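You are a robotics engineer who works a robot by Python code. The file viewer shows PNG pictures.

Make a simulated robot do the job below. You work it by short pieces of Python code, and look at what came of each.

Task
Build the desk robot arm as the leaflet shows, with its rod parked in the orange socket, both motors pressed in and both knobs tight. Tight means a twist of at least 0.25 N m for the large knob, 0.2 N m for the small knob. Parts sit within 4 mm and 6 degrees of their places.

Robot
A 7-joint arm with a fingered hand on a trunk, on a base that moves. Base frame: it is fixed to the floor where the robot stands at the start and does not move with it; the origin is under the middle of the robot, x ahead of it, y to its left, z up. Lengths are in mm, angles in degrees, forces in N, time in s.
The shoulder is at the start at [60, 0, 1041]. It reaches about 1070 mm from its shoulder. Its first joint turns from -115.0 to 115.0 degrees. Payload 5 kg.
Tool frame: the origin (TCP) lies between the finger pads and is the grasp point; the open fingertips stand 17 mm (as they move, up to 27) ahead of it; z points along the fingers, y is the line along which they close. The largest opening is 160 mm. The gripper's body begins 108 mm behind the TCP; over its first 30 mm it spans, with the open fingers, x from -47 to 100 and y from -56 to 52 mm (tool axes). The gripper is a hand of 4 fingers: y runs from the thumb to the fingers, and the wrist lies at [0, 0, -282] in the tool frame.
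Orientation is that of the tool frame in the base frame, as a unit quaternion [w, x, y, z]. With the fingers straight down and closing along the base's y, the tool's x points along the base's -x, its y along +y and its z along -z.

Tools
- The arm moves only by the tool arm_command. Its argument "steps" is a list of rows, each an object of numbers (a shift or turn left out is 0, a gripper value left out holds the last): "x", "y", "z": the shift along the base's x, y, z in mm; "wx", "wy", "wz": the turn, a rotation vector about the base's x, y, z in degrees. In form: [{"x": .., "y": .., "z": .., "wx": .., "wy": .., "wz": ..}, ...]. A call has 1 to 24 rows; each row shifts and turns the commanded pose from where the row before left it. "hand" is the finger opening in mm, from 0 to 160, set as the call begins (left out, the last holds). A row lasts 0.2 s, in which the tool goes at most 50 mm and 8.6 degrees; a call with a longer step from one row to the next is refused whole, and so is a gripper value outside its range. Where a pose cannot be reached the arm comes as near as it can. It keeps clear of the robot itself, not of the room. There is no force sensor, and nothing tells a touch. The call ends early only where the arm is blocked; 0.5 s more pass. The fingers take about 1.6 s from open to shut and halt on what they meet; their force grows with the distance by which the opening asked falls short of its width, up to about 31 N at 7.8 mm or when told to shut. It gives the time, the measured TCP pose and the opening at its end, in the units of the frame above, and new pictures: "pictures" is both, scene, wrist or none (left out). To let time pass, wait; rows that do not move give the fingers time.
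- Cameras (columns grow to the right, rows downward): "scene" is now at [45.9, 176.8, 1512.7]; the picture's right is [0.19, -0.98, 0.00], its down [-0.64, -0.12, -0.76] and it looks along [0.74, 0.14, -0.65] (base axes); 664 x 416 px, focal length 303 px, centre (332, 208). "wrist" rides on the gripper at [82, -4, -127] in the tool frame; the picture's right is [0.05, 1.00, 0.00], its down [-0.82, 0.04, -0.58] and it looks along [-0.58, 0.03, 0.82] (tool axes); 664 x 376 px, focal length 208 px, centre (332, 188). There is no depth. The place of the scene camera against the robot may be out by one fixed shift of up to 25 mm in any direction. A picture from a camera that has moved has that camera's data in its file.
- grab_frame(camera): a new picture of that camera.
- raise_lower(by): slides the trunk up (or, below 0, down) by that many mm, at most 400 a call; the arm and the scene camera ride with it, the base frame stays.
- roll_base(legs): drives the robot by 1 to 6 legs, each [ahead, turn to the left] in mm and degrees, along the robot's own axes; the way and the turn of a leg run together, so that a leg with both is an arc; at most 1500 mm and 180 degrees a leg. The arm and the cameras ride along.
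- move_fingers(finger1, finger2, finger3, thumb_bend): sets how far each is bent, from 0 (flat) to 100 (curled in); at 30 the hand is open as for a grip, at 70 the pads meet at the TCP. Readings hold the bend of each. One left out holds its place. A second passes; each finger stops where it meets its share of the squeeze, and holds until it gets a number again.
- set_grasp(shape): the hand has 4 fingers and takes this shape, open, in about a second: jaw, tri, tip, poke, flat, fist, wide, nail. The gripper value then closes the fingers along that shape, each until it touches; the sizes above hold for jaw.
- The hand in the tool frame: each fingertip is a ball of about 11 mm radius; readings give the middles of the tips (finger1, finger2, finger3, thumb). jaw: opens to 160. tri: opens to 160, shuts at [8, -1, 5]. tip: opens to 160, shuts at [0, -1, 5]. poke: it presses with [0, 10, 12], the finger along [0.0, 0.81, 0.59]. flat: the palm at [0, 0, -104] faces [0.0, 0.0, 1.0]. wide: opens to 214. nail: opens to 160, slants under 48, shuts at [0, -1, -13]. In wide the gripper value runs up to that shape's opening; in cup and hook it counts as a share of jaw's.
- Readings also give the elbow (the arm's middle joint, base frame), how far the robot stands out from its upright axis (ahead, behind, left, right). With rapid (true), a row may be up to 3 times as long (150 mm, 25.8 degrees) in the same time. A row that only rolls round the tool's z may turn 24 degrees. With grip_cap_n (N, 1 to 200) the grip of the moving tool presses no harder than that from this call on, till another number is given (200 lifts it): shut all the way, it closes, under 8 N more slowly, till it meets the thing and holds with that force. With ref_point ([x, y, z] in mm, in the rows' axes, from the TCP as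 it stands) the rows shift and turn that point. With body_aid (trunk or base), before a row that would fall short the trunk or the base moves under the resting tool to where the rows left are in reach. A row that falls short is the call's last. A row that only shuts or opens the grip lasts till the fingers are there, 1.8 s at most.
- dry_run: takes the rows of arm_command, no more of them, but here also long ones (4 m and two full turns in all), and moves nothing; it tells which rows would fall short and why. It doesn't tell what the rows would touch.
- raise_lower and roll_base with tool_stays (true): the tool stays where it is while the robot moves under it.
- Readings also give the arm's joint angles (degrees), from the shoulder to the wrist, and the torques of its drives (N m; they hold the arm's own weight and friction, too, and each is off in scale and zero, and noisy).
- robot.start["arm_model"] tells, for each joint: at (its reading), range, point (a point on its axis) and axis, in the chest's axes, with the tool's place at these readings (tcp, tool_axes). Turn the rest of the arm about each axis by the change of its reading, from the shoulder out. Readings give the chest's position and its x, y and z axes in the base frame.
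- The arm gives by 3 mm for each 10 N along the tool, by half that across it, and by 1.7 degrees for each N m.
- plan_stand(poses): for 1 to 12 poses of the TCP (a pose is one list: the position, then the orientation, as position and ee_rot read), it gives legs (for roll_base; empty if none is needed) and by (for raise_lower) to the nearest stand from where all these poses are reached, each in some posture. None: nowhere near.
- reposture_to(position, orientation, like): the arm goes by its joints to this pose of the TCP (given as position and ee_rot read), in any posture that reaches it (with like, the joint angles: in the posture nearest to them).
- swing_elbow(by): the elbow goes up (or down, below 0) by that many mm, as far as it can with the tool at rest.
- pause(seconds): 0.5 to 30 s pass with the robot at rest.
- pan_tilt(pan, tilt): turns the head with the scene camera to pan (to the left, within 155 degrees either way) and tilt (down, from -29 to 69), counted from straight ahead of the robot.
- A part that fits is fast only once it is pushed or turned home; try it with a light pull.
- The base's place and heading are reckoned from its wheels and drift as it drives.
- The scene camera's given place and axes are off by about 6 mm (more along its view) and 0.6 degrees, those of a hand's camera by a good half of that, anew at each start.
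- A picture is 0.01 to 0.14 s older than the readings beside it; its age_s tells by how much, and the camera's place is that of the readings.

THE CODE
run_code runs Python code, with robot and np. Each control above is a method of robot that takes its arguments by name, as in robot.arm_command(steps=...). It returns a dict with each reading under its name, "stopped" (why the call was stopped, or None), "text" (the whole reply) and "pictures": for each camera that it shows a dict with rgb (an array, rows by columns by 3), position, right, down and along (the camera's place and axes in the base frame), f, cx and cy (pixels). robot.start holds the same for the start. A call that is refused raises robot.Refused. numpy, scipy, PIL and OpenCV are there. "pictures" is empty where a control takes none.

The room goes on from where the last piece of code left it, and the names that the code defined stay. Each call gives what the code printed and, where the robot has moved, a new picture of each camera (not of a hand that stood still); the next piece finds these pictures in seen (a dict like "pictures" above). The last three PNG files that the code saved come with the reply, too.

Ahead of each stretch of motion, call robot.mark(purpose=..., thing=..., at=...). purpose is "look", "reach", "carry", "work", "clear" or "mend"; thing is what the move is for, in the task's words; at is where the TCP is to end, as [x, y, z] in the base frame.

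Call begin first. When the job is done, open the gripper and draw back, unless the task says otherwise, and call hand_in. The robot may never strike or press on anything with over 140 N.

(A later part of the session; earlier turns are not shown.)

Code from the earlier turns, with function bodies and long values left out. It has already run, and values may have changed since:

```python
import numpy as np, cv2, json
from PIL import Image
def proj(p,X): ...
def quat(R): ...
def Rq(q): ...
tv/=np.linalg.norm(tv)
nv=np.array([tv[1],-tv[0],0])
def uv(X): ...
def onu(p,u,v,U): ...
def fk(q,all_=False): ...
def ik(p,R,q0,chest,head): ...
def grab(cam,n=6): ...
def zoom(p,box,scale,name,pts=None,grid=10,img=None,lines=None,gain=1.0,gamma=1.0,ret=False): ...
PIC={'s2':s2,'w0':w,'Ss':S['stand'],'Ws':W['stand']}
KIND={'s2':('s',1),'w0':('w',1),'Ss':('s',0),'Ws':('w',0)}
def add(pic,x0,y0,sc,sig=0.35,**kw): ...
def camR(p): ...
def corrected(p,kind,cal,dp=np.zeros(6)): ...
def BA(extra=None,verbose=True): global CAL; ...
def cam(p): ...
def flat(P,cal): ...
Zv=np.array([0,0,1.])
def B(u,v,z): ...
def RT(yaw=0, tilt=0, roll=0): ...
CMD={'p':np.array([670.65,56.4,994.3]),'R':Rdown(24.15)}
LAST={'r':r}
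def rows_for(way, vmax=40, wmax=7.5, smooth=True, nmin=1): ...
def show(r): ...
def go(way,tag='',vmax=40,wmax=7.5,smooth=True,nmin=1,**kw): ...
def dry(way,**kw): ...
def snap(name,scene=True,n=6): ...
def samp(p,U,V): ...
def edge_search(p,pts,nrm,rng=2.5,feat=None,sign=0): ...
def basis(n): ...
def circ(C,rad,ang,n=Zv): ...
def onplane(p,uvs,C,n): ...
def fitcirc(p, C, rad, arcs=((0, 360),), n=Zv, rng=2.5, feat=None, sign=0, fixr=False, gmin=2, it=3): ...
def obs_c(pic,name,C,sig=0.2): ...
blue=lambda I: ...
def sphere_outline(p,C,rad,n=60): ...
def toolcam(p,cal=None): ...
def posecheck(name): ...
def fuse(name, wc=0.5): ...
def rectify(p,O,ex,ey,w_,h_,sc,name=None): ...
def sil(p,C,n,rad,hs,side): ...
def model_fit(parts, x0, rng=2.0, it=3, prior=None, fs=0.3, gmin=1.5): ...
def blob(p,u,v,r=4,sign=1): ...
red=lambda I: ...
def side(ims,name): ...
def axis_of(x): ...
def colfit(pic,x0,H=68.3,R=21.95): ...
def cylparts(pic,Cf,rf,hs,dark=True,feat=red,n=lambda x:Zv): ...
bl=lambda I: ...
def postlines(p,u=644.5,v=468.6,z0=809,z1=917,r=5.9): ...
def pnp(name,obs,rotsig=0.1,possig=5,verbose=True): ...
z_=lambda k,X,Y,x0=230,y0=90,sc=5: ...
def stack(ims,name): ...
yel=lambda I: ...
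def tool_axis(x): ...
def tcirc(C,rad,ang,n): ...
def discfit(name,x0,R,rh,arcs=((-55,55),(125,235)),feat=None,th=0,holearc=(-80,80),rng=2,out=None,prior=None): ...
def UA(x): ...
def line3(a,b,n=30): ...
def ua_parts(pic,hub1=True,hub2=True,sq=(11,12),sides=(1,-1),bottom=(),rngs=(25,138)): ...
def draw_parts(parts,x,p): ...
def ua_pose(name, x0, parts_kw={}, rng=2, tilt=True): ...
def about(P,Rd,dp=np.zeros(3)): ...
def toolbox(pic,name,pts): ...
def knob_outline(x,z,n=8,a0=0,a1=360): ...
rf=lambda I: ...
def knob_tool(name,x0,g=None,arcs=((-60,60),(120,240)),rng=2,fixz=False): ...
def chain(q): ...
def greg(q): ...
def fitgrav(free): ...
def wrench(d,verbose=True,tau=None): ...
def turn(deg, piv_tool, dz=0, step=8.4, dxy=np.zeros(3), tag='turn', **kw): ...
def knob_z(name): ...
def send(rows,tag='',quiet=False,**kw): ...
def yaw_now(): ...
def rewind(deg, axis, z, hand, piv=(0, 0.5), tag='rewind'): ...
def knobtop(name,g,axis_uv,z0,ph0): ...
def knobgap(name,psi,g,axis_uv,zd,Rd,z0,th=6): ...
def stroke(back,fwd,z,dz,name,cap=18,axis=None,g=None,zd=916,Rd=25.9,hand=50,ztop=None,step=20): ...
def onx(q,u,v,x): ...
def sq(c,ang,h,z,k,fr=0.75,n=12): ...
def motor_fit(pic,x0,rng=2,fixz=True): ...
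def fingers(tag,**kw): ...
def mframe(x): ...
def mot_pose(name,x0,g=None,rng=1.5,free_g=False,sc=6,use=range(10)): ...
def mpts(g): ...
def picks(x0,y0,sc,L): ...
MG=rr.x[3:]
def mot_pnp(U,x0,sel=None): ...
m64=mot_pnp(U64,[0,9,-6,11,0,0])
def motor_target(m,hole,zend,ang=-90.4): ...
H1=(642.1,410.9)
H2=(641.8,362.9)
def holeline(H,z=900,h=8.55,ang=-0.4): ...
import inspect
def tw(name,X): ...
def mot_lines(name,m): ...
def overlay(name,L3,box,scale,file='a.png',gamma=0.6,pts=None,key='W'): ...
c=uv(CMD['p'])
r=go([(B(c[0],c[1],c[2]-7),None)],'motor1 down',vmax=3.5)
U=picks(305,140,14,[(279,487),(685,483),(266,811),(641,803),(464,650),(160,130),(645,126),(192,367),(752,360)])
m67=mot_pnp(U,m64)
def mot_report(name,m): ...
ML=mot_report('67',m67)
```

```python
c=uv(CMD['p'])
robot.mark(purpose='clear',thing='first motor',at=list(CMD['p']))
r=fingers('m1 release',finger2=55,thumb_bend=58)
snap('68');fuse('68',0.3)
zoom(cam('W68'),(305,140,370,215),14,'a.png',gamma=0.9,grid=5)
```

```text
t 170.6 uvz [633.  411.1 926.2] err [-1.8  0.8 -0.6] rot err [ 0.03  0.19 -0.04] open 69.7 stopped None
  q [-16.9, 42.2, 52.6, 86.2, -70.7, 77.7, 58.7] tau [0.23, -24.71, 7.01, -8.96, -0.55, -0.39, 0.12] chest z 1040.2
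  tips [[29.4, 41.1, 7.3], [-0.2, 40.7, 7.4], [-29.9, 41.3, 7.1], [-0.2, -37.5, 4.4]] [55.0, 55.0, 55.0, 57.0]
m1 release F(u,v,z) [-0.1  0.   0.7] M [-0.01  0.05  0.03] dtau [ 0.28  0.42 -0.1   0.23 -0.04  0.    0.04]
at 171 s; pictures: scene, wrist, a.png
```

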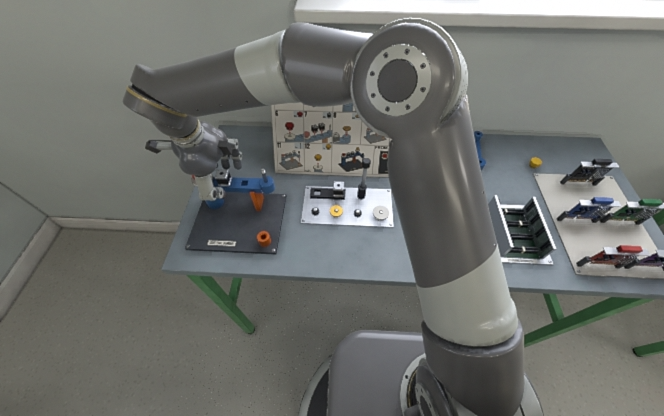

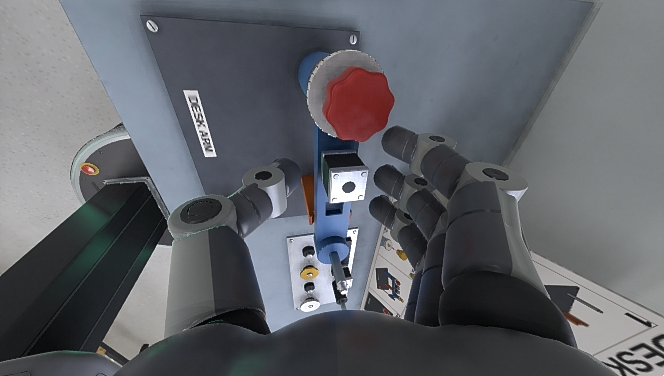

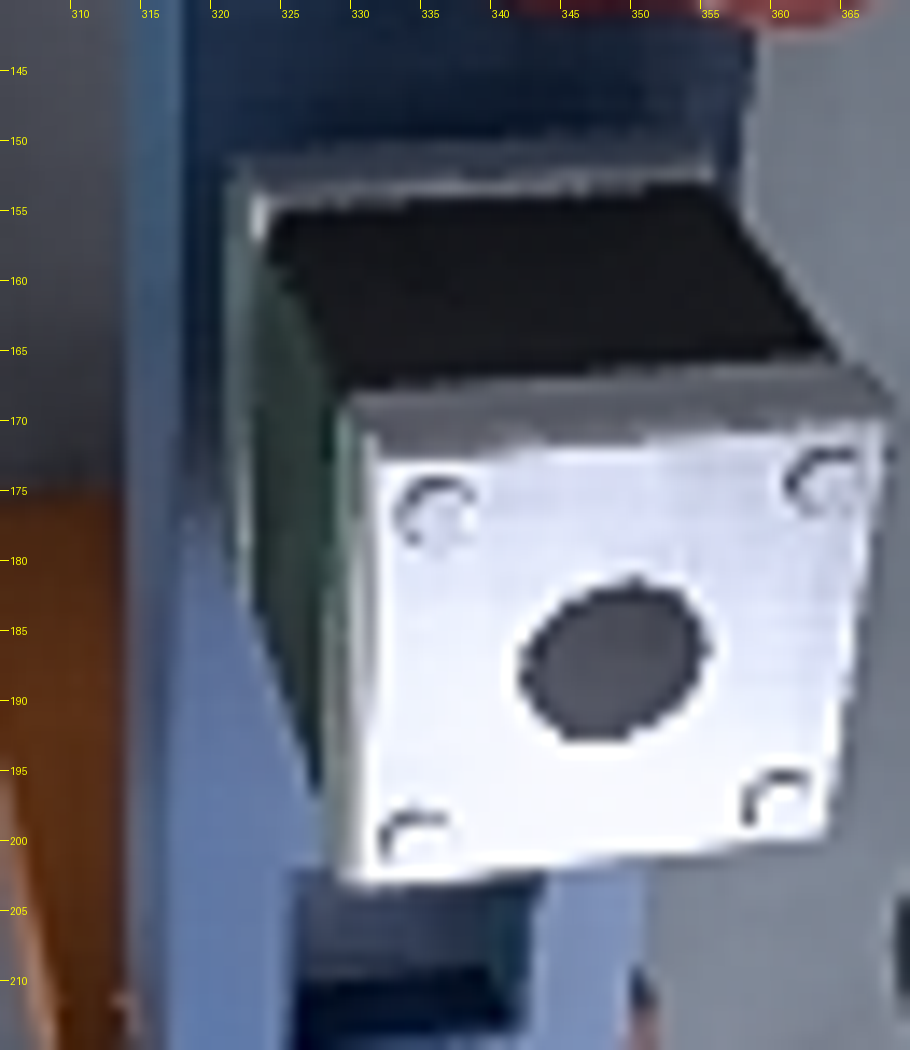

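```python
U=picks(305,140,14,[(435,513),(825,485),(417,842),(779,803),(614,661),(226,160),(714,134),(333,393),(868,355)])
q=toolcam(PIC['W68'])
m68=mot_pnp(U,m64)
ML=mot_report('68',m68)
overlay('68',ML+holeline(H1)+holeline(H2),(305,130,380,225),10)
# leaflet step 7
print([k for k in PIC][:80])
```

```text
motor pose [ 1.    9.64 -8.31 12.25 -1.25 -0.78] rms 0.29
top [641.6 412.1 936.5] bottom [642.2 411.6 903.7] peg end [642.4 411.4 892.5] lean u,v deg [-1.   0.9] yaw 0.2
['s2', 'w0', 'Ss', 'Ws', 'W1', 'S1', 'W2', 'S2', 'W3', 'W4', 'S4', 'W5', 'S5', 'W6', 'S6', 'W7', 'S7', 'W8', 'S8', 'W9', 'S9', 'W10', 'S10', 'W11', 'S11', 'W12', 'W13', 'S13', 'W14', 'S14', 'W15', 'S15', 'W16', 'S16', 'W17', 'S17', 'W18', 'S18', 'W19', 'W20', 'W21', 'W22', 'S22', 'W23', 'W24', 'W25', 'S25', 'W26', 'S26', 'W27', 'W28', 'W29', 'W30', 'W31', 'S31', 'W32', 'W33', 'S33', 'W34', 'W35', 'S35', 'W36', 'S36', 'W37', 'W38', 'W39', 'W40', 'S40', 'W41', 'W42', 'S42', 'W43', 'S43', 'W44', 'W45', 'W46', 'S46', 'W47', 'W48', 'S48']
at 171 s; pictures: a.png
```

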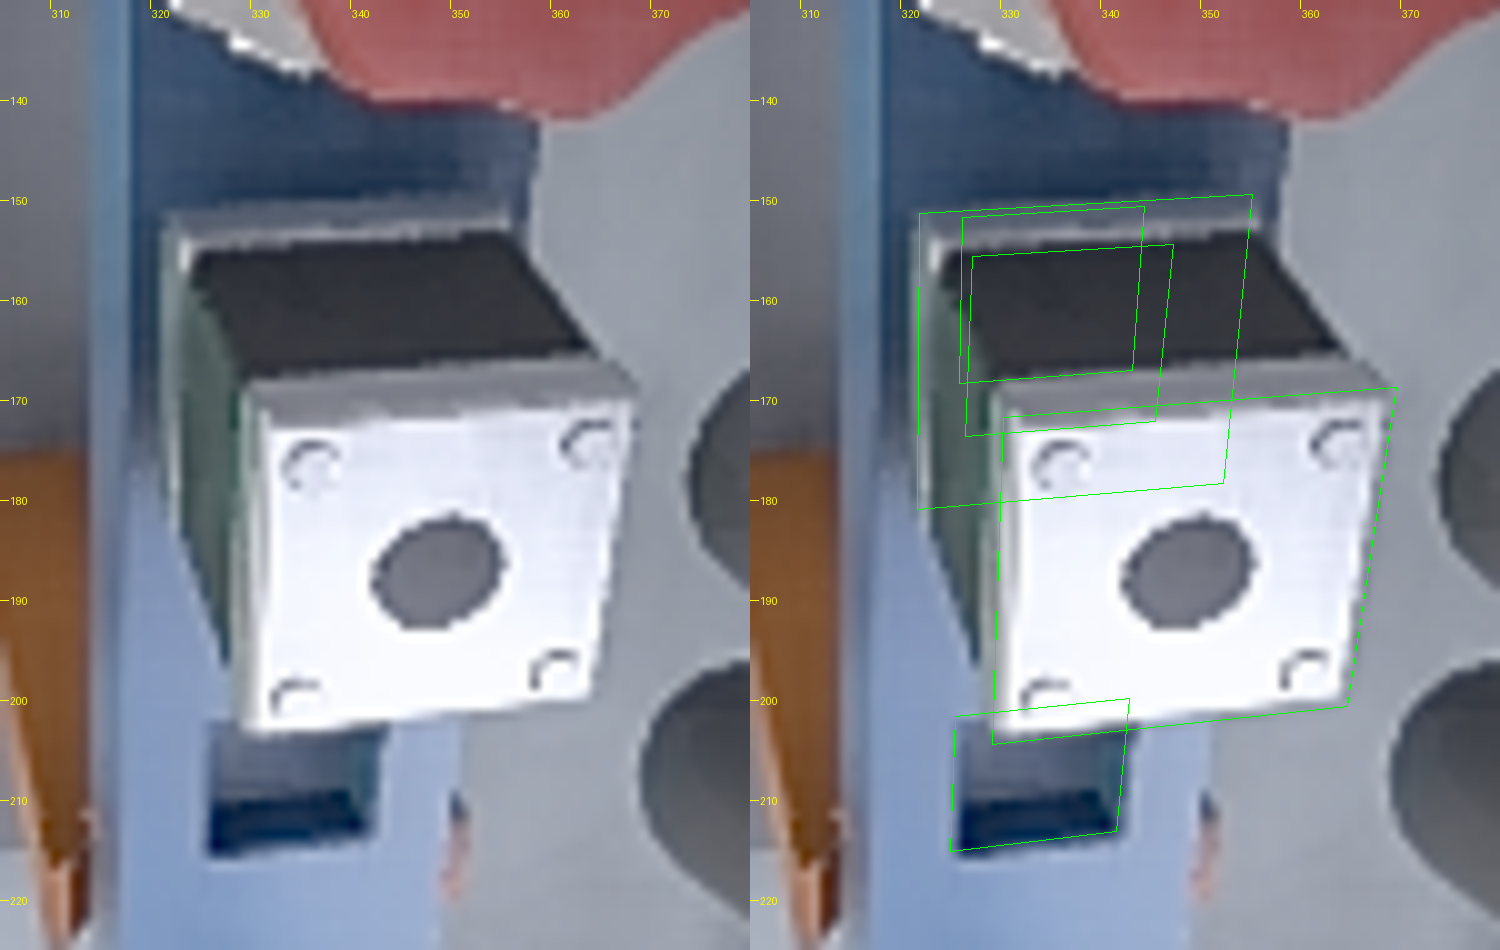

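```python
RP=RT(-90.4,0,0)
robot.mark(purpose='reach',thing='first motor (to press it in)',at=list(B(643.3,411,955)))
r=go([(B(637,410.6,950),RT(-90.4,0,-7)),(B(643.3,411,965),RP)],'over motor1',vmax=18)
r=send([dict(x=0)]*2,'shut tips',hand=0,grip_cap_n=200)
wrench(r);snap('69');fuse('69',0.3)
```

```text
t 171.9 uvz [643.5 411.6 963.9] err [ 0.2  0.6 -1.1] rot err [ 0.22  0.13 -0.06] open 69.7 stopped None
  q [-17.7, 46.8, 52.4, 70.1, -64.4, 94.8, 38.5] tau [-0.22, -28.14, 7.06, -8.56, -0.12, -0.2, 0.09] chest z 1040.2
  tips [[29.4, 41.1, 7.3], [-0.1, 40.4, 7.1], [-29.9, 41.3, 7.1], [-0.2, -37.5, 4.4]] [55.0, 55.0, 55.0, 57.0]
t 174.6 uvz [642.8 412.  963.8] err [-0.5  1.  -1.2] rot err [ 0.22  0.13 -0.06] open 0.1 stopped None
  q [-17.6, 46.7, 52.4, 70.3, -64.3, 94.7, 38.6] tau [-0.01, -27.29, 7.33, -9.02, -0.15, -0.17, 0.09] chest z 1040.2
  tips [[30.0, 114.2, -6.2], [0.4, 7.0, 4.5], [-30.3, 114.1, -6.6], [0.6, -9.0, 2.7]] [11.0, 71.0, 11.0, 71.0]
shut tips F(u,v,z) [ 0.  -0.1  0.2] M [0.04 0.04 0.01] dtau [ 0.04  0.27  0.1   0.07 -0.06  0.    0.01]
at 175 s; pictures: scene, wrist
```

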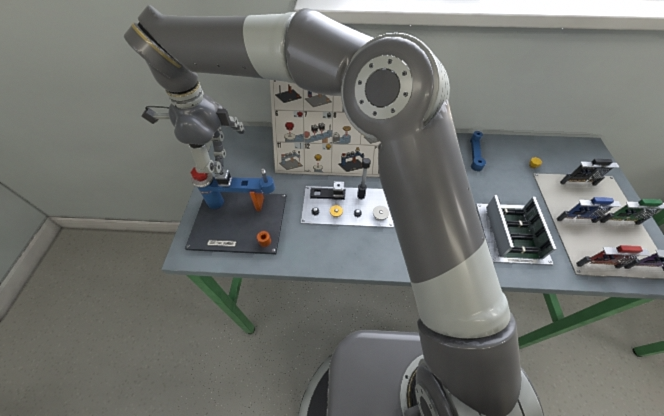

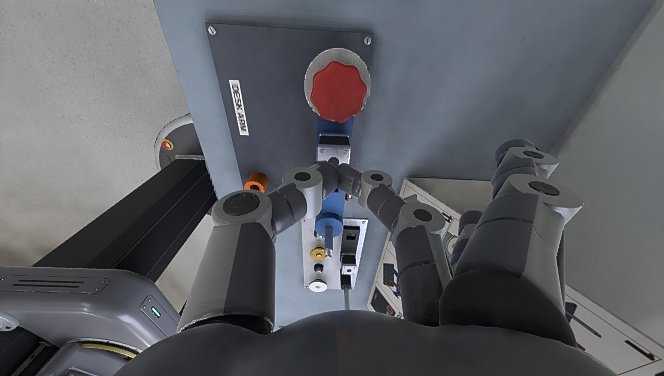

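```python
robot.mark(purpose='work',thing='first motor (press in)',at=list(B(643.3,410.8,946)))
r=go([(B(643.3,410.8,954),None),(B(643.3,410.8,947.5),None)],'press m1',vmax=5)
wrench(r);snap('70',scene=False);fuse('70',0.0)
def mot_world(H,zb,ang=-0.4):
    return [np.array([sq(H,ang,13.67,z,k,1,2) for k in range(4)]).reshape(-1,3) for z in (zb,zb+32.77)]
overlay('70',mot_world(H1,900)+holeline(H2),(305,130,380,225),10)
```

```text
t 176.1 uvz [642.9 410.9 953.9] err [-0.4  0.1  6.4] rot err [ 0.28  0.23 -0.06] open 0.1 stopped None
  q [-17.5, 47.3, 52.1, 71.1, -64.0, 93.1, 39.6] tau [-0.18, -19.65, 3.69, -5.31, -0.32, -0.59, 0.05] chest z 1040.9
  tips [[30.3, 94.8, 4.5], [0.4, 7.0, 4.5], [-29.4, 94.4, 3.6], [0.6, -9.0, 2.7]] [27.0, 71.0, 27.0, 72.0]
press m1 F(u,v,z) [-1.6 -1.3 14.3] M [ 0.04 -0.08 -0.02] dtau [-0.13  8.02 -3.63  3.72 -0.23 -0.42 -0.03]
at 176 s; pictures: scene, wrist, a.png
```

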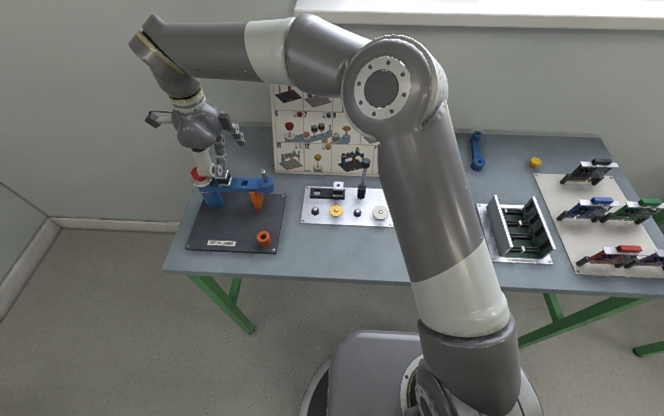

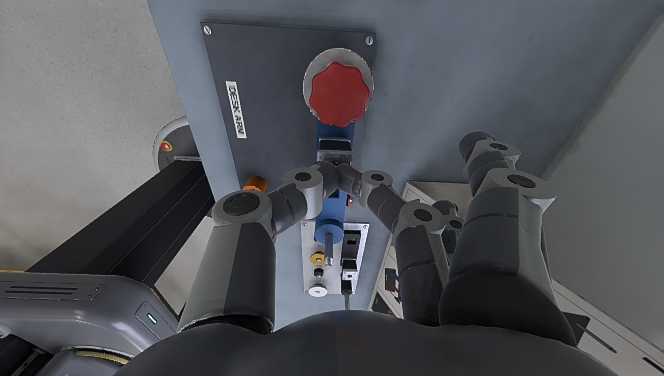

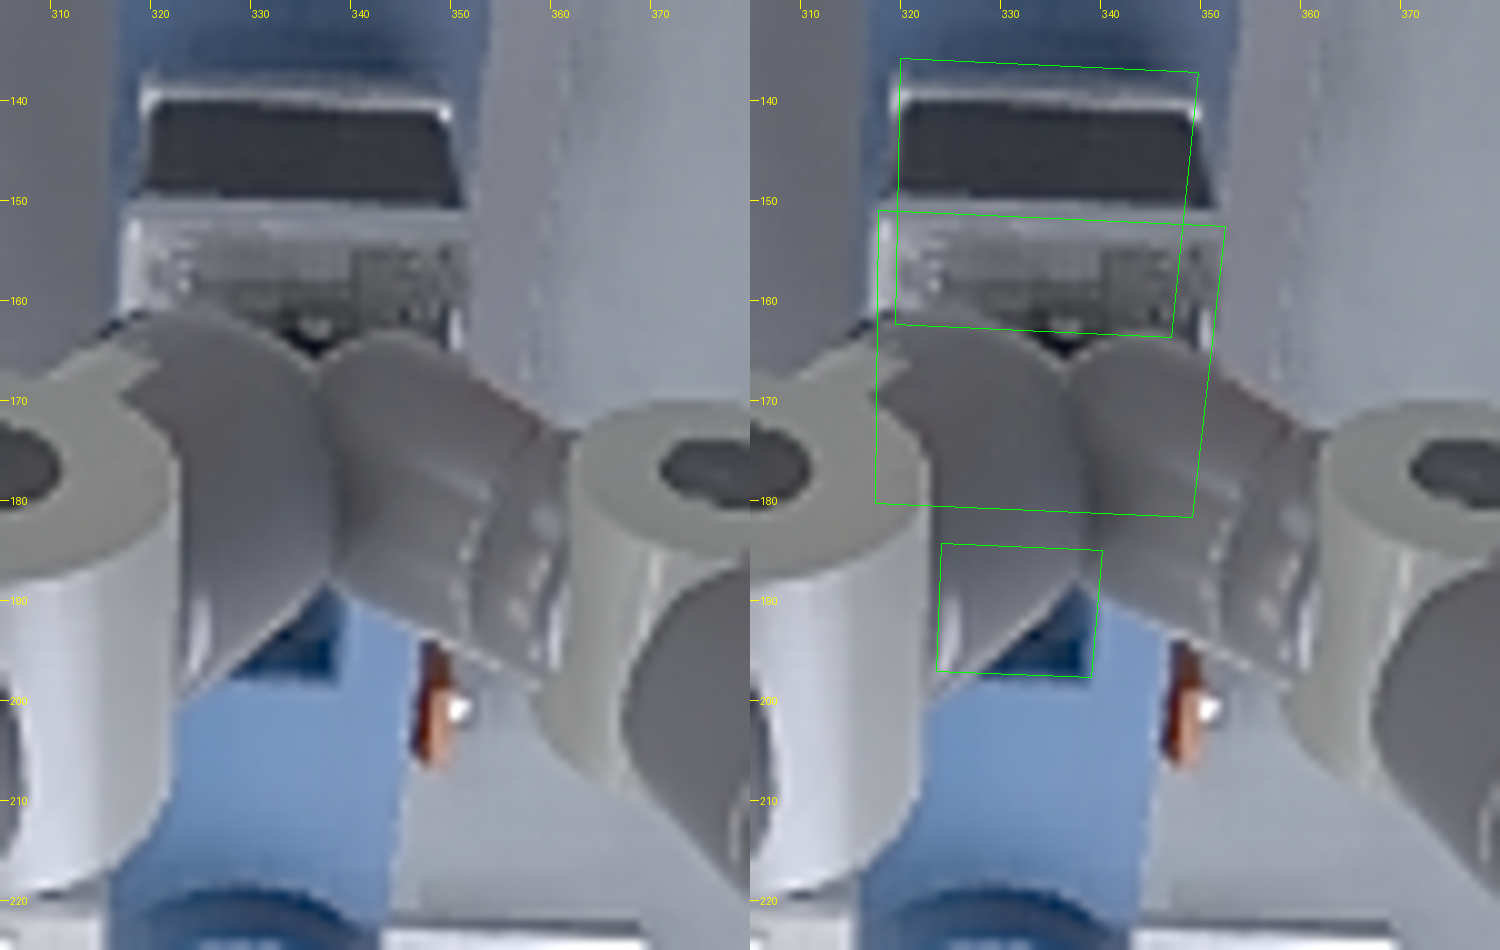

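```python
r=go([(B(643.3,410.8,942),None)],'press m1 b',vmax=3)
wrench(r);snap('71',scene=False);fuse('71',0.0)
overlay('71',mot_world(H1,900)+holeline(H2),(305,130,380,225),10)
```

```text
t 176.9 uvz [642.5 410.8 953.7] err [-0.8  0.  11.7] rot err [ 0.41  0.01 -0.06] open 0.1 stopped None
  q [-17.5, 47.2, 52.1, 71.3, -63.9, 92.7, 39.8] tau [-0.59, -13.8, 2.49, -0.9, 0.35, -0.02, 0.13] chest z 1041.0
  tips [[30.1, 94.6, 3.4], [0.4, 7.0, 4.5], [-29.4, 94.4, 3.6], [0.1, -7.6, 2.3]] [27.0, 71.0, 27.0, 72.0]
press m1 b F(u,v,z) [ 1.3 -0.5 24.1] M [-0.1  -0.01  0.05] dtau [-0.54 13.84 -4.83  8.14  0.45  0.16  0.05]
at 177 s; pictures: scene, wrist, a.png
```

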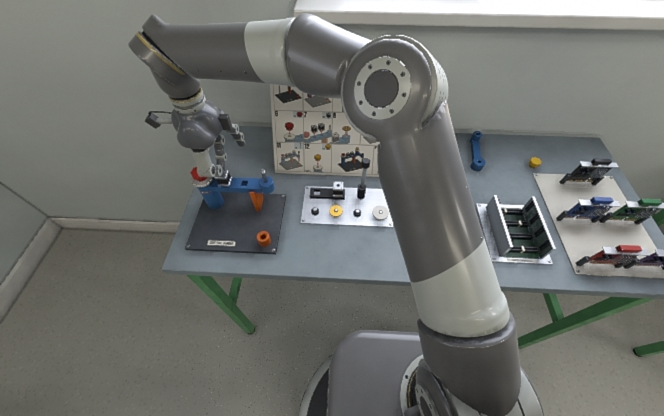

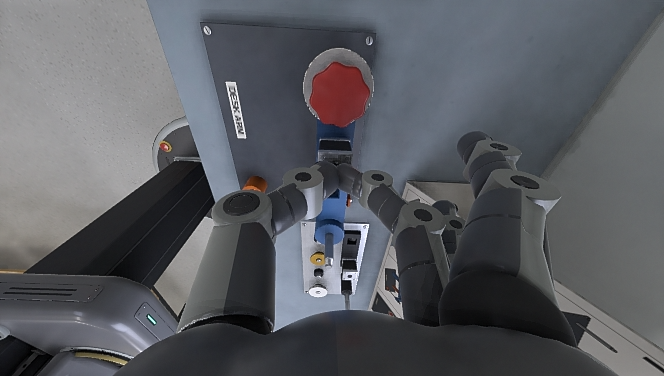

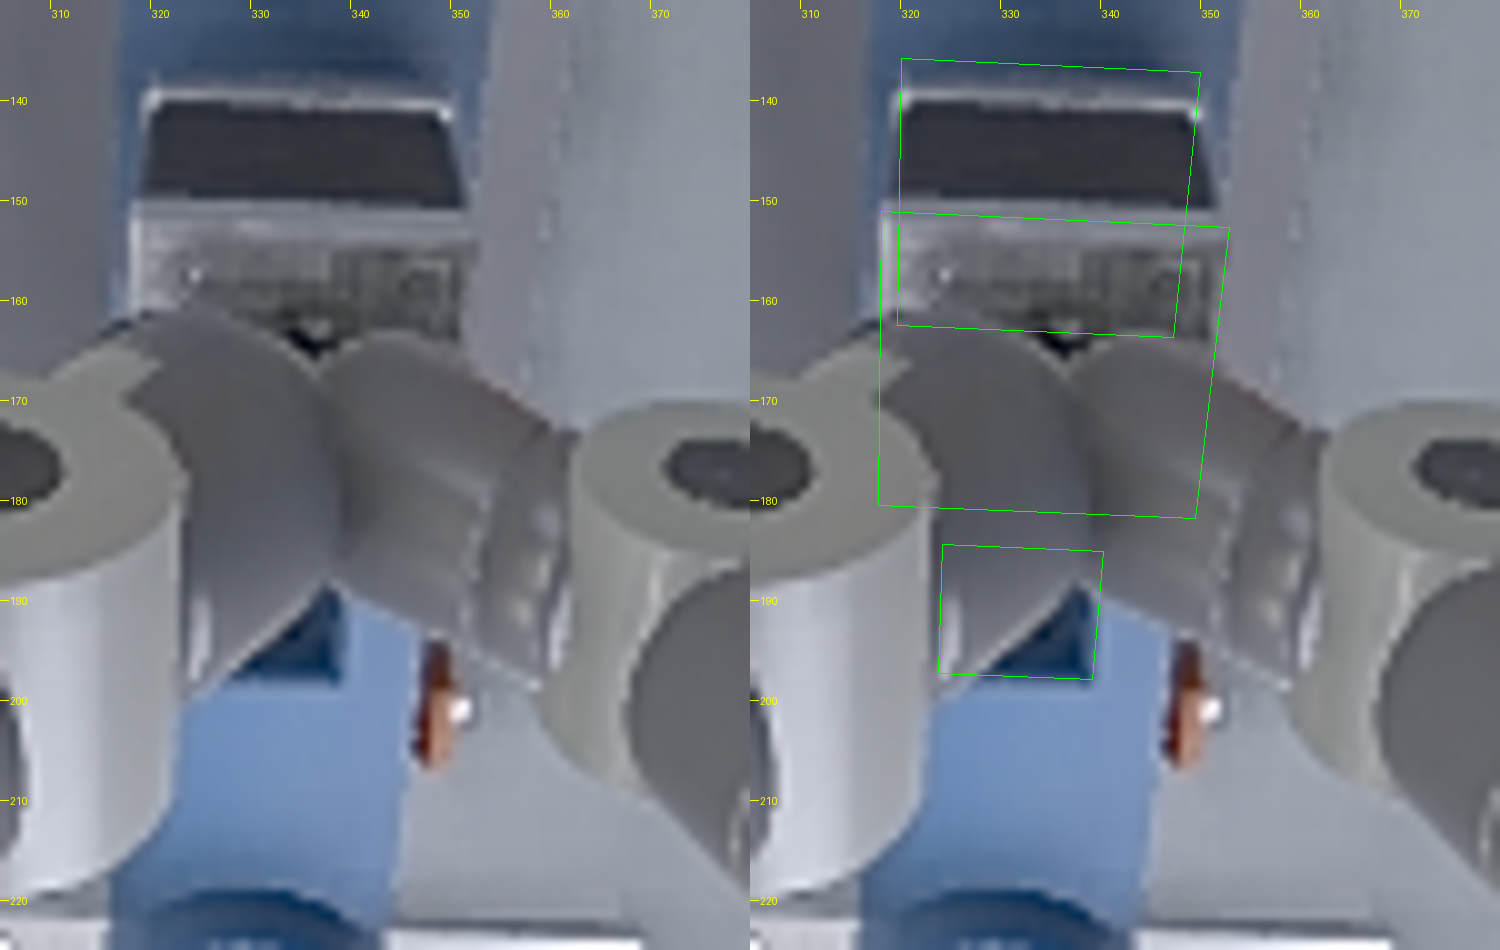

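```python
r=go([(B(643.3,410.8,935),None)],'press m1 c',vmax=3)
wrench(r);snap('72',scene=False);fuse('72',0.0)
overlay('72',mot_world(H1,900)+holeline(H2),(305,130,380,225),10)
```

```text
t 177.9 uvz [641.9 409.9 953.5] err [-1.4 -0.9 18.5] rot err [ 0.61 -0.12 -0.22] open 0.1 stopped None
  q [-17.6, 47.2, 52.1, 71.5, -63.9, 92.3, 40.1] tau [-0.81, -7.22, -0.67, 3.86, 0.51, -0.11, 0.1] chest z 1040.9
  tips [[30.1, 94.6, 3.4], [0.2, 8.3, 5.3], [-29.4, 94.4, 3.6], [0.1, -7.6, 2.3]] [27.0, 71.0, 27.0, 72.0]
press m1 c F(u,v,z) [ 2.  -0.3 37.3] M [-0.28  0.11  0.02] dtau [-7.60e-01  2.04e+01 -8.00e+00  1.29e+01  6.10e-01  8.00e-02  2.00e-02]
at 178 s; pictures: scene, wrist, a.png
```

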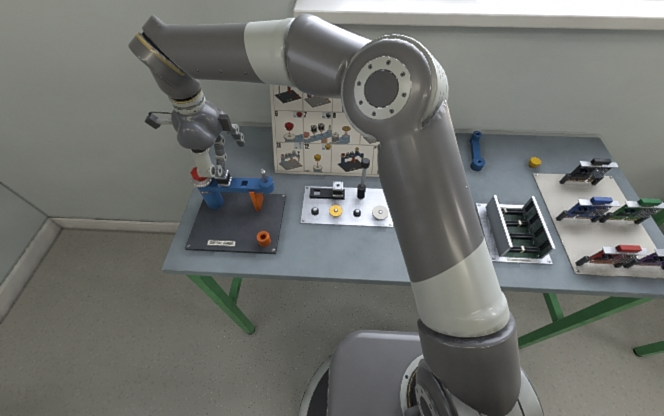

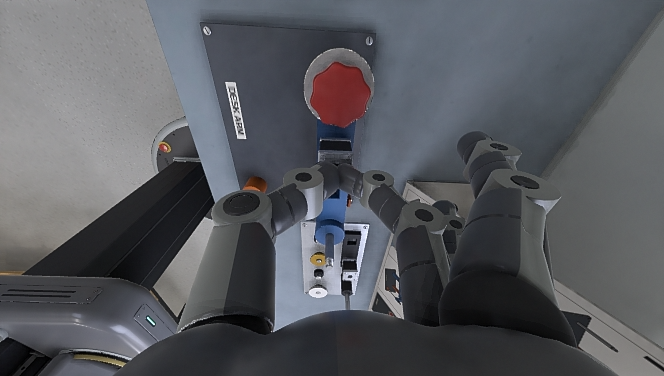

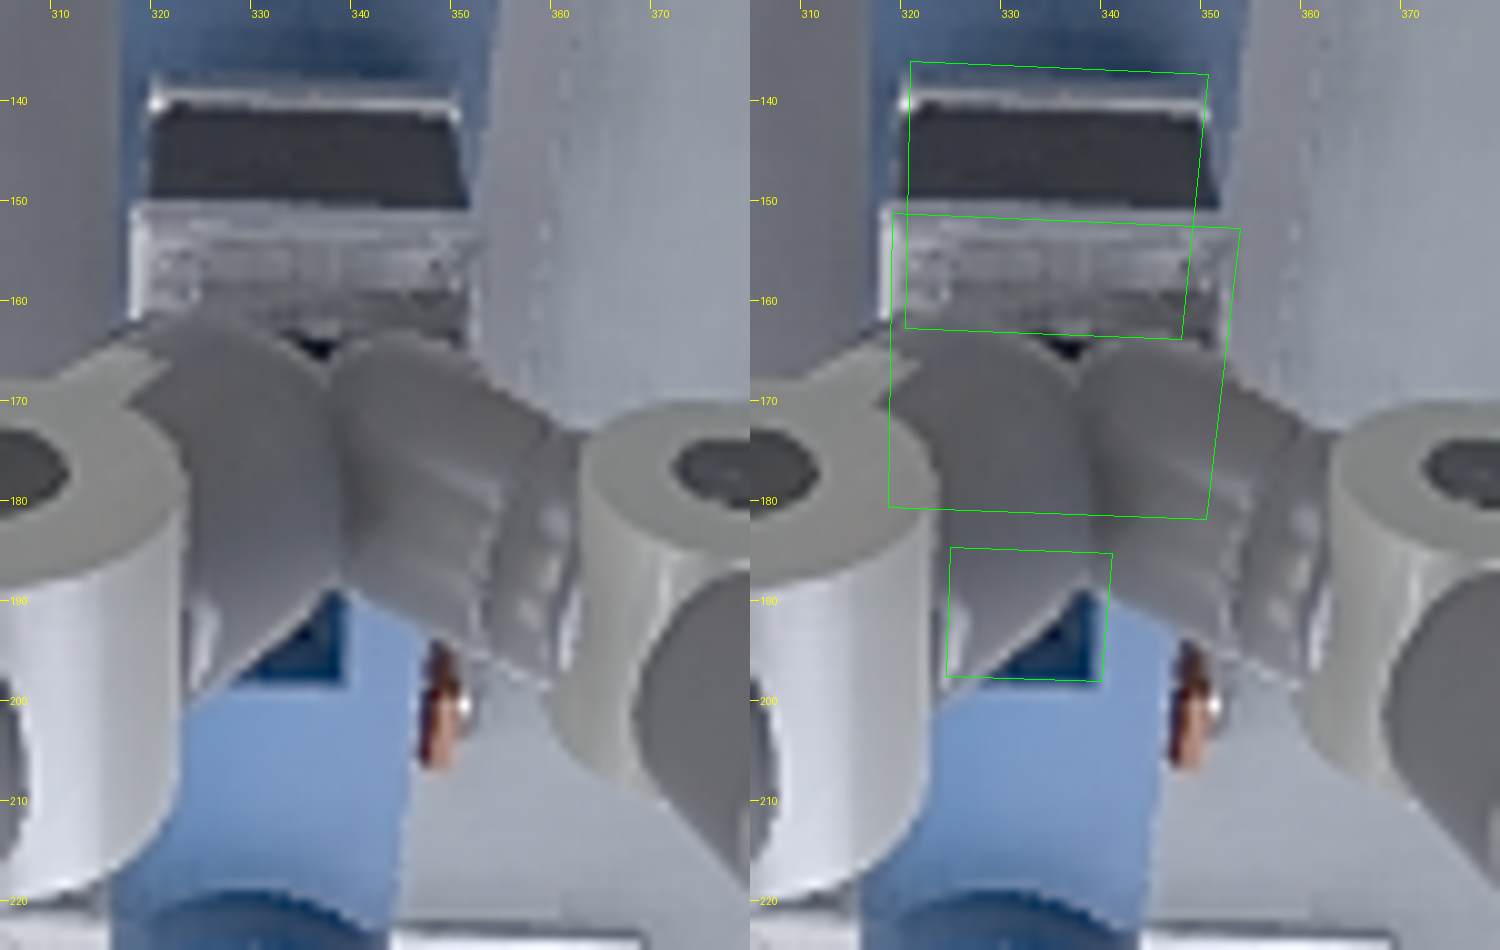

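```python
def motlines(H,zb,ang=-0.4,h=13.67):
    return [sq(H,ang,h,zb+dz,1,1,2) for dz in (0,4.9,27.9,32.77)]
ims=[]
for nm in ['69','70','72']:
    pc=cam('W'+nm)
    L=[proj(pc,l) for l in motlines(H1,900)+holeline(H2)]
    c=proj(pc,B(642.1,424,916)[None])[0]
    box=(int(c[0])-25,int(c[1])-30,int(c[0])+25,int(c[1])+25)
    a=zoom(pc,box,11,'',gamma=0.6,ret=True,grid=5);b=zoom(pc,box,11,'',gamma=0.6,ret=True,lines=L,grid=5)
    ims.append((a,b))
    g=np.asarray(pc['rgb'],float)[box[1]:box[3],int(c[0])-4:int(c[0])+5].mean(1)
    print(nm,[np.round(l[:,1].mean(),1) for l in L[:4]]);print([(box[1]+i,)+tuple(np.round(x).astype(int)[[0,2]].tolist()) for i,x in enumerate(g)][10:48])
w,h=ims[0][0].size
im=Image.new('RGB',(w*3,h*2))
for i,(a,b) in enumerate(ims): im.paste(a,(i*w,0));im.paste(b,(i*w,h))
im.save('a.png')
```

```text
69 [np.float64(133.0), np.float64(134.8), np.float64(144.7), np.float64(147.0)]
[(119, 101, 50), (120, 104, 77), (121, 54, 54), (122, 31, 51), (123, 24, 54), (124, 22, 56), (125, 22, 56), (126, 21, 56), (127, 23, 57), (128, 21, 54), (129, 18, 49), (130, 15, 45), (131, 16, 45), (132, 14, 41), (133, 37, 62), (134, 51, 71), (135, 80, 94), (136, 18, 26), (137, 16, 22), (138, 18, 24), (139, 18, 24), (140, 19, 24), (141, 19, 25), (142, 19, 25), (143, 17, 24), (144, 27, 38), (145, 72, 87), (146, 72, 87), (147, 81, 93), (148, 96, 107), (149, 100, 112), (150, 107, 122), (151, 109, 124), (152, 110, 127), (153, 121, 138), (154, 121, 139), (155, 130, 149), (156, 144, 162)]
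70 [np.float64(136.5), np.float64(138.5), np.float64(149.3), np.float64(151.9)]
[(124, 94, 57), (125, 60, 51), (126, 41, 56), (127, 27, 56), (128, 25, 59), (129, 23, 58), (130, 21, 57), (131, 23, 57), (132, 20, 53), (133, 17, 48), (134, 17, 47), (135, 18, 48), (136, 15, 44), (137, 32, 58), (138, 41, 63), (139, 76, 91), (140, 43, 53), (141, 14, 21), (142, 17, 24), (143, 19, 25), (144, 19, 25), (145, 20, 26), (146, 19, 24), (147, 19, 25), (148, 18, 25), (149, 18, 27), (150, 77, 92), (151, 75, 93), (152, 89, 105), (153, 80, 92), (154, 64, 73), (155, 60, 69), (156, 58, 66), (157, 58, 64), (158, 37, 43), (159, 39, 43), (160, 34, 37), (161, 26, 30)]
72 [np.float64(136.8), np.float64(138.8), np.float64(149.5), np.float64(152.1)]
[(124, 92, 44), (125, 79, 57), (126, 48, 53), (127, 30, 54), (128, 25, 58), (129, 24, 59), (130, 23, 59), (131, 23, 58), (132, 22, 55), (133, 17, 48), (134, 15, 46), (135, 16, 47), (136, 14, 43), (137, 22, 49), (138, 42, 64), (139, 58, 75), (140, 81, 92), (141, 19, 26), (142, 18, 24), (143, 21, 26), (144, 20, 25), (145, 20, 25), (146, 20, 25), (147, 20, 25), (148, 20, 25), (149, 16, 25), (150, 44, 57), (151, 75, 93), (152, 79, 97), (153, 87, 102), (154, 69, 80), (155, 71, 81), (156, 69, 79), (157, 65, 74), (158, 57, 66), (159, 54, 62), (160, 49, 56), (161, 44, 52)]
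at 178 s; pictures: a.png
```

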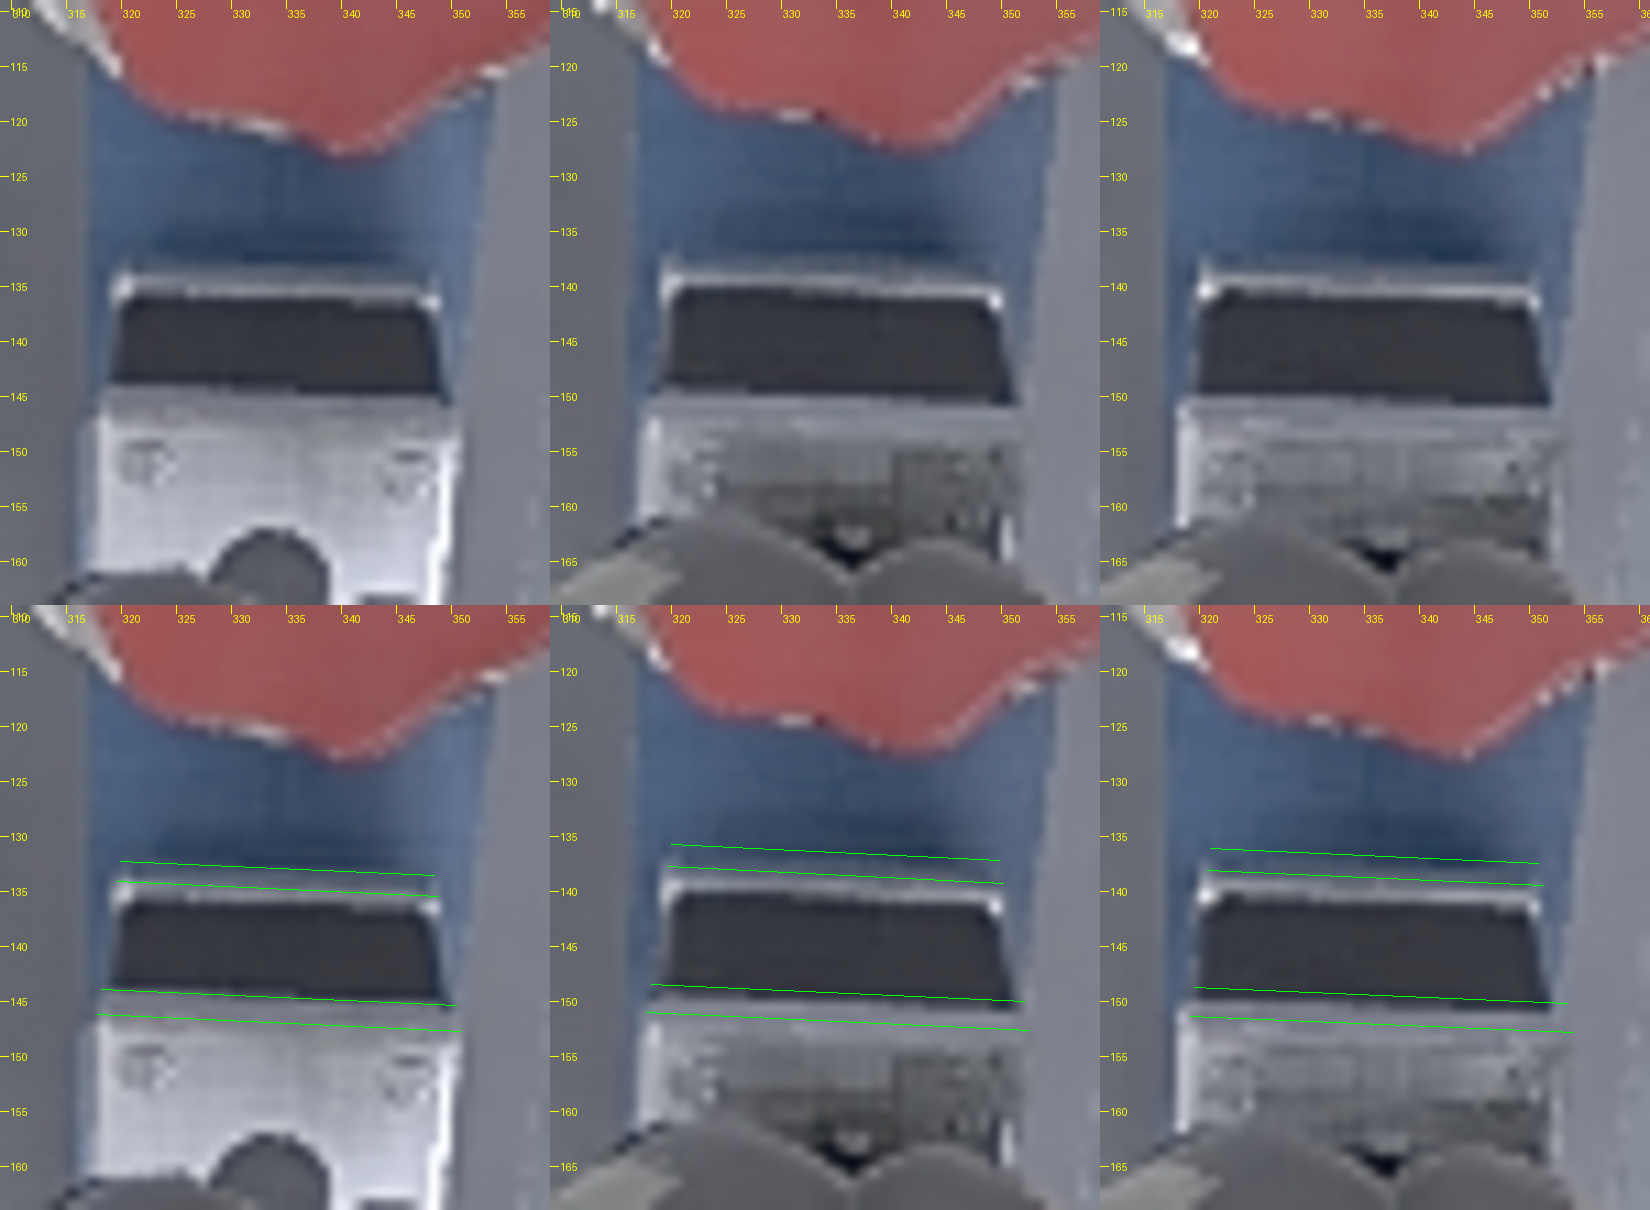

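```python
Mc=B(686.9,150,825)
res=[]
for k in PIC:
    if k not in KIND: continue
    try: pc=cam(k)
    except Exception as e: continue
    d=Mc-np.array(pc['position']);dep=d@np.array(pc['along'])
    if dep<=0: continue
    x=proj(pc,Mc[None])[0]
    if 0<x[0]<664 and 0<x[1]<376 and k[0]=='W':
        res.append((k,round(pc['f']/dep,2),np.round(x),np.round(uv(np.array(pc['position'])))))
for x in res:
    if x[1]>0.65: print(x)
```

```text
('W6', np.float64(0.66), array([160., 116.]), array([ 529.,  407., 1120.]))
('W7', np.float64(0.72), array([105., 117.]), array([ 539.,  460., 1101.]))
('W8', np.float64(0.78), array([ 84., 128.]), array([ 540.,  460., 1068.]))
('W9', np.float64(1.03), array([  5., 173.]), array([542., 460., 979.]))
('W10', np.float64(0.89), array([349., 212.]), array([ 564.,  247., 1000.]))
('W11', np.float64(1.09), array([352., 243.]), array([566., 245., 952.]))
('W12', np.float64(1.08), array([354., 245.]), array([564., 244., 952.]))
('W13', np.float64(0.93), array([351., 215.]), array([565., 244., 991.]))
('W16', np.float64(0.82), array([ 72., 205.]), array([ 490.,  462., 1000.]))
('W17', np.float64(0.82), array([ 71., 205.]), array([ 490.,  462., 1000.]))
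('W21', np.float64(0.99), array([ 13., 239.]), array([497., 464., 946.]))
('W22', np.float64(0.8), array([ 78., 143.]), array([ 546.,  462., 1054.]))
('W23', np.float64(0.87), array([ 59., 154.]), array([ 546.,  462., 1029.]))
('W24', np.float64(0.95), array([ 32., 168.]), array([ 545.,  462., 1001.]))
('W25', np.float64(0.73), array([112., 138.]), array([ 541.,  442., 1090.]))
('W26', np.float64(0.69), array([483., 250.]), array([ 537., -143., 1020.]))
('W27', np.float64(0.86), array([524., 299.]), array([ 541., -146.,  949.]))
('W28', np.float64(0.87), array([526., 300.]), array([ 542., -146.,  947.]))
('W29', np.float64(0.87), array([526., 300.]), array([ 542., -146.,  947.]))
('W30', np.float64(0.79), array([507., 275.]), array([ 541., -146.,  979.]))
('W36', np.float64(0.85), array([358., 231.]), array([535.,  17., 978.]))
('W37', np.float64(0.99), array([366., 261.]), array([542.,  18., 936.]))
('W38', np.float64(0.99), array([365., 261.]), array([542.,  19., 935.]))
('W39', np.float64(0.93), array([363., 245.]), array([542.,  20., 953.]))
('W43', np.float64(0.84), array([198., 238.]), array([472.,  22., 993.]))
('W44', np.float64(0.98), array([174., 270.]), array([471.,  25., 950.]))
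('W45', np.float64(0.86), array([194., 242.]), array([472.,  25., 985.]))
('W48', np.float64(1.0), array([25., 56.]), array([ 567.,  434., 1073.]))
('W58', np.float64(0.93), array([330., 178.]), array([ 676.,  270., 1013.]))
('W59', np.float64(1.11), array([330., 204.]), array([678., 270., 970.]))
('W60', np.float64(1.1), array([333., 204.]), array([676., 270., 970.]))
('W61', np.float64(1.11), array([330., 204.]), array([678., 270., 970.]))
('W62', np.float64(1.1), array([330., 203.]), array([678., 270., 971.]))
('W63', np.float64(1.1), array([332., 203.]), array([677., 270., 971.]))
('W64', np.float64(0.93), array([329., 177.]), array([ 678.,  270., 1016.]))
at 178 s; pictures: none, as the robot has not moved
```

```python
ims=[]
M2=(686.9,125.5)
for k in ['W37','W44','W11']:
    pc=cam(k);c=proj(pc,B(686.9,140,828)[None])[0]
    box=(int(c[0])-50,int(c[1])-38,int(c[0])+50,int(c[1])+38)
    L=[proj(pc,l) for l in mot_world(M2,815.7)]
    ims.append((zoom(pc,box,6,'',gamma=0.6,ret=True),zoom(pc,box,6,'',gamma=0.6,ret=True,lines=L)))
w,h=ims[0][0].size
im=Image.new('RGB',(w*3,h*2))
for i,(a,b) in enumerate(ims): im.paste(a,(i*w,0));im.paste(b,(i*w,h))
im.save('a.png')
# leaflet, rectified
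def leaf(k,file,s=3,v0=-110,v1=325,z0=800,z1=1080):
    pc=cam(k);vv,ss=np.meshgrid(np.arange(v1,v0,-1/s),np.arange(z1,z0,-1/s/1.16))
    X=nv[None,None]*(760+0.59*(ss-805))[...,None]+tv[None,None]*vv[...,None]+Zv[None,None]*ss[...,None]
    U=proj(pc,X.reshape(-1,3)).reshape(X.shape[:2]+(2,)).astype(np.float32)-0.5
    import cv2
    o=cv2.remap(np.asarray(pc['rgb'],np.float32),U[...,0],U[...,1],cv2.INTER_CUBIC)
    Image.fromarray(np.clip(o,0,255).astype(np.uint8)).save(file)
leaf('W43','b.png',s=3)
leaf('W59','c.png',s=3)
```

```text
at 178 s; pictures: a.png, b.png, c.png
```

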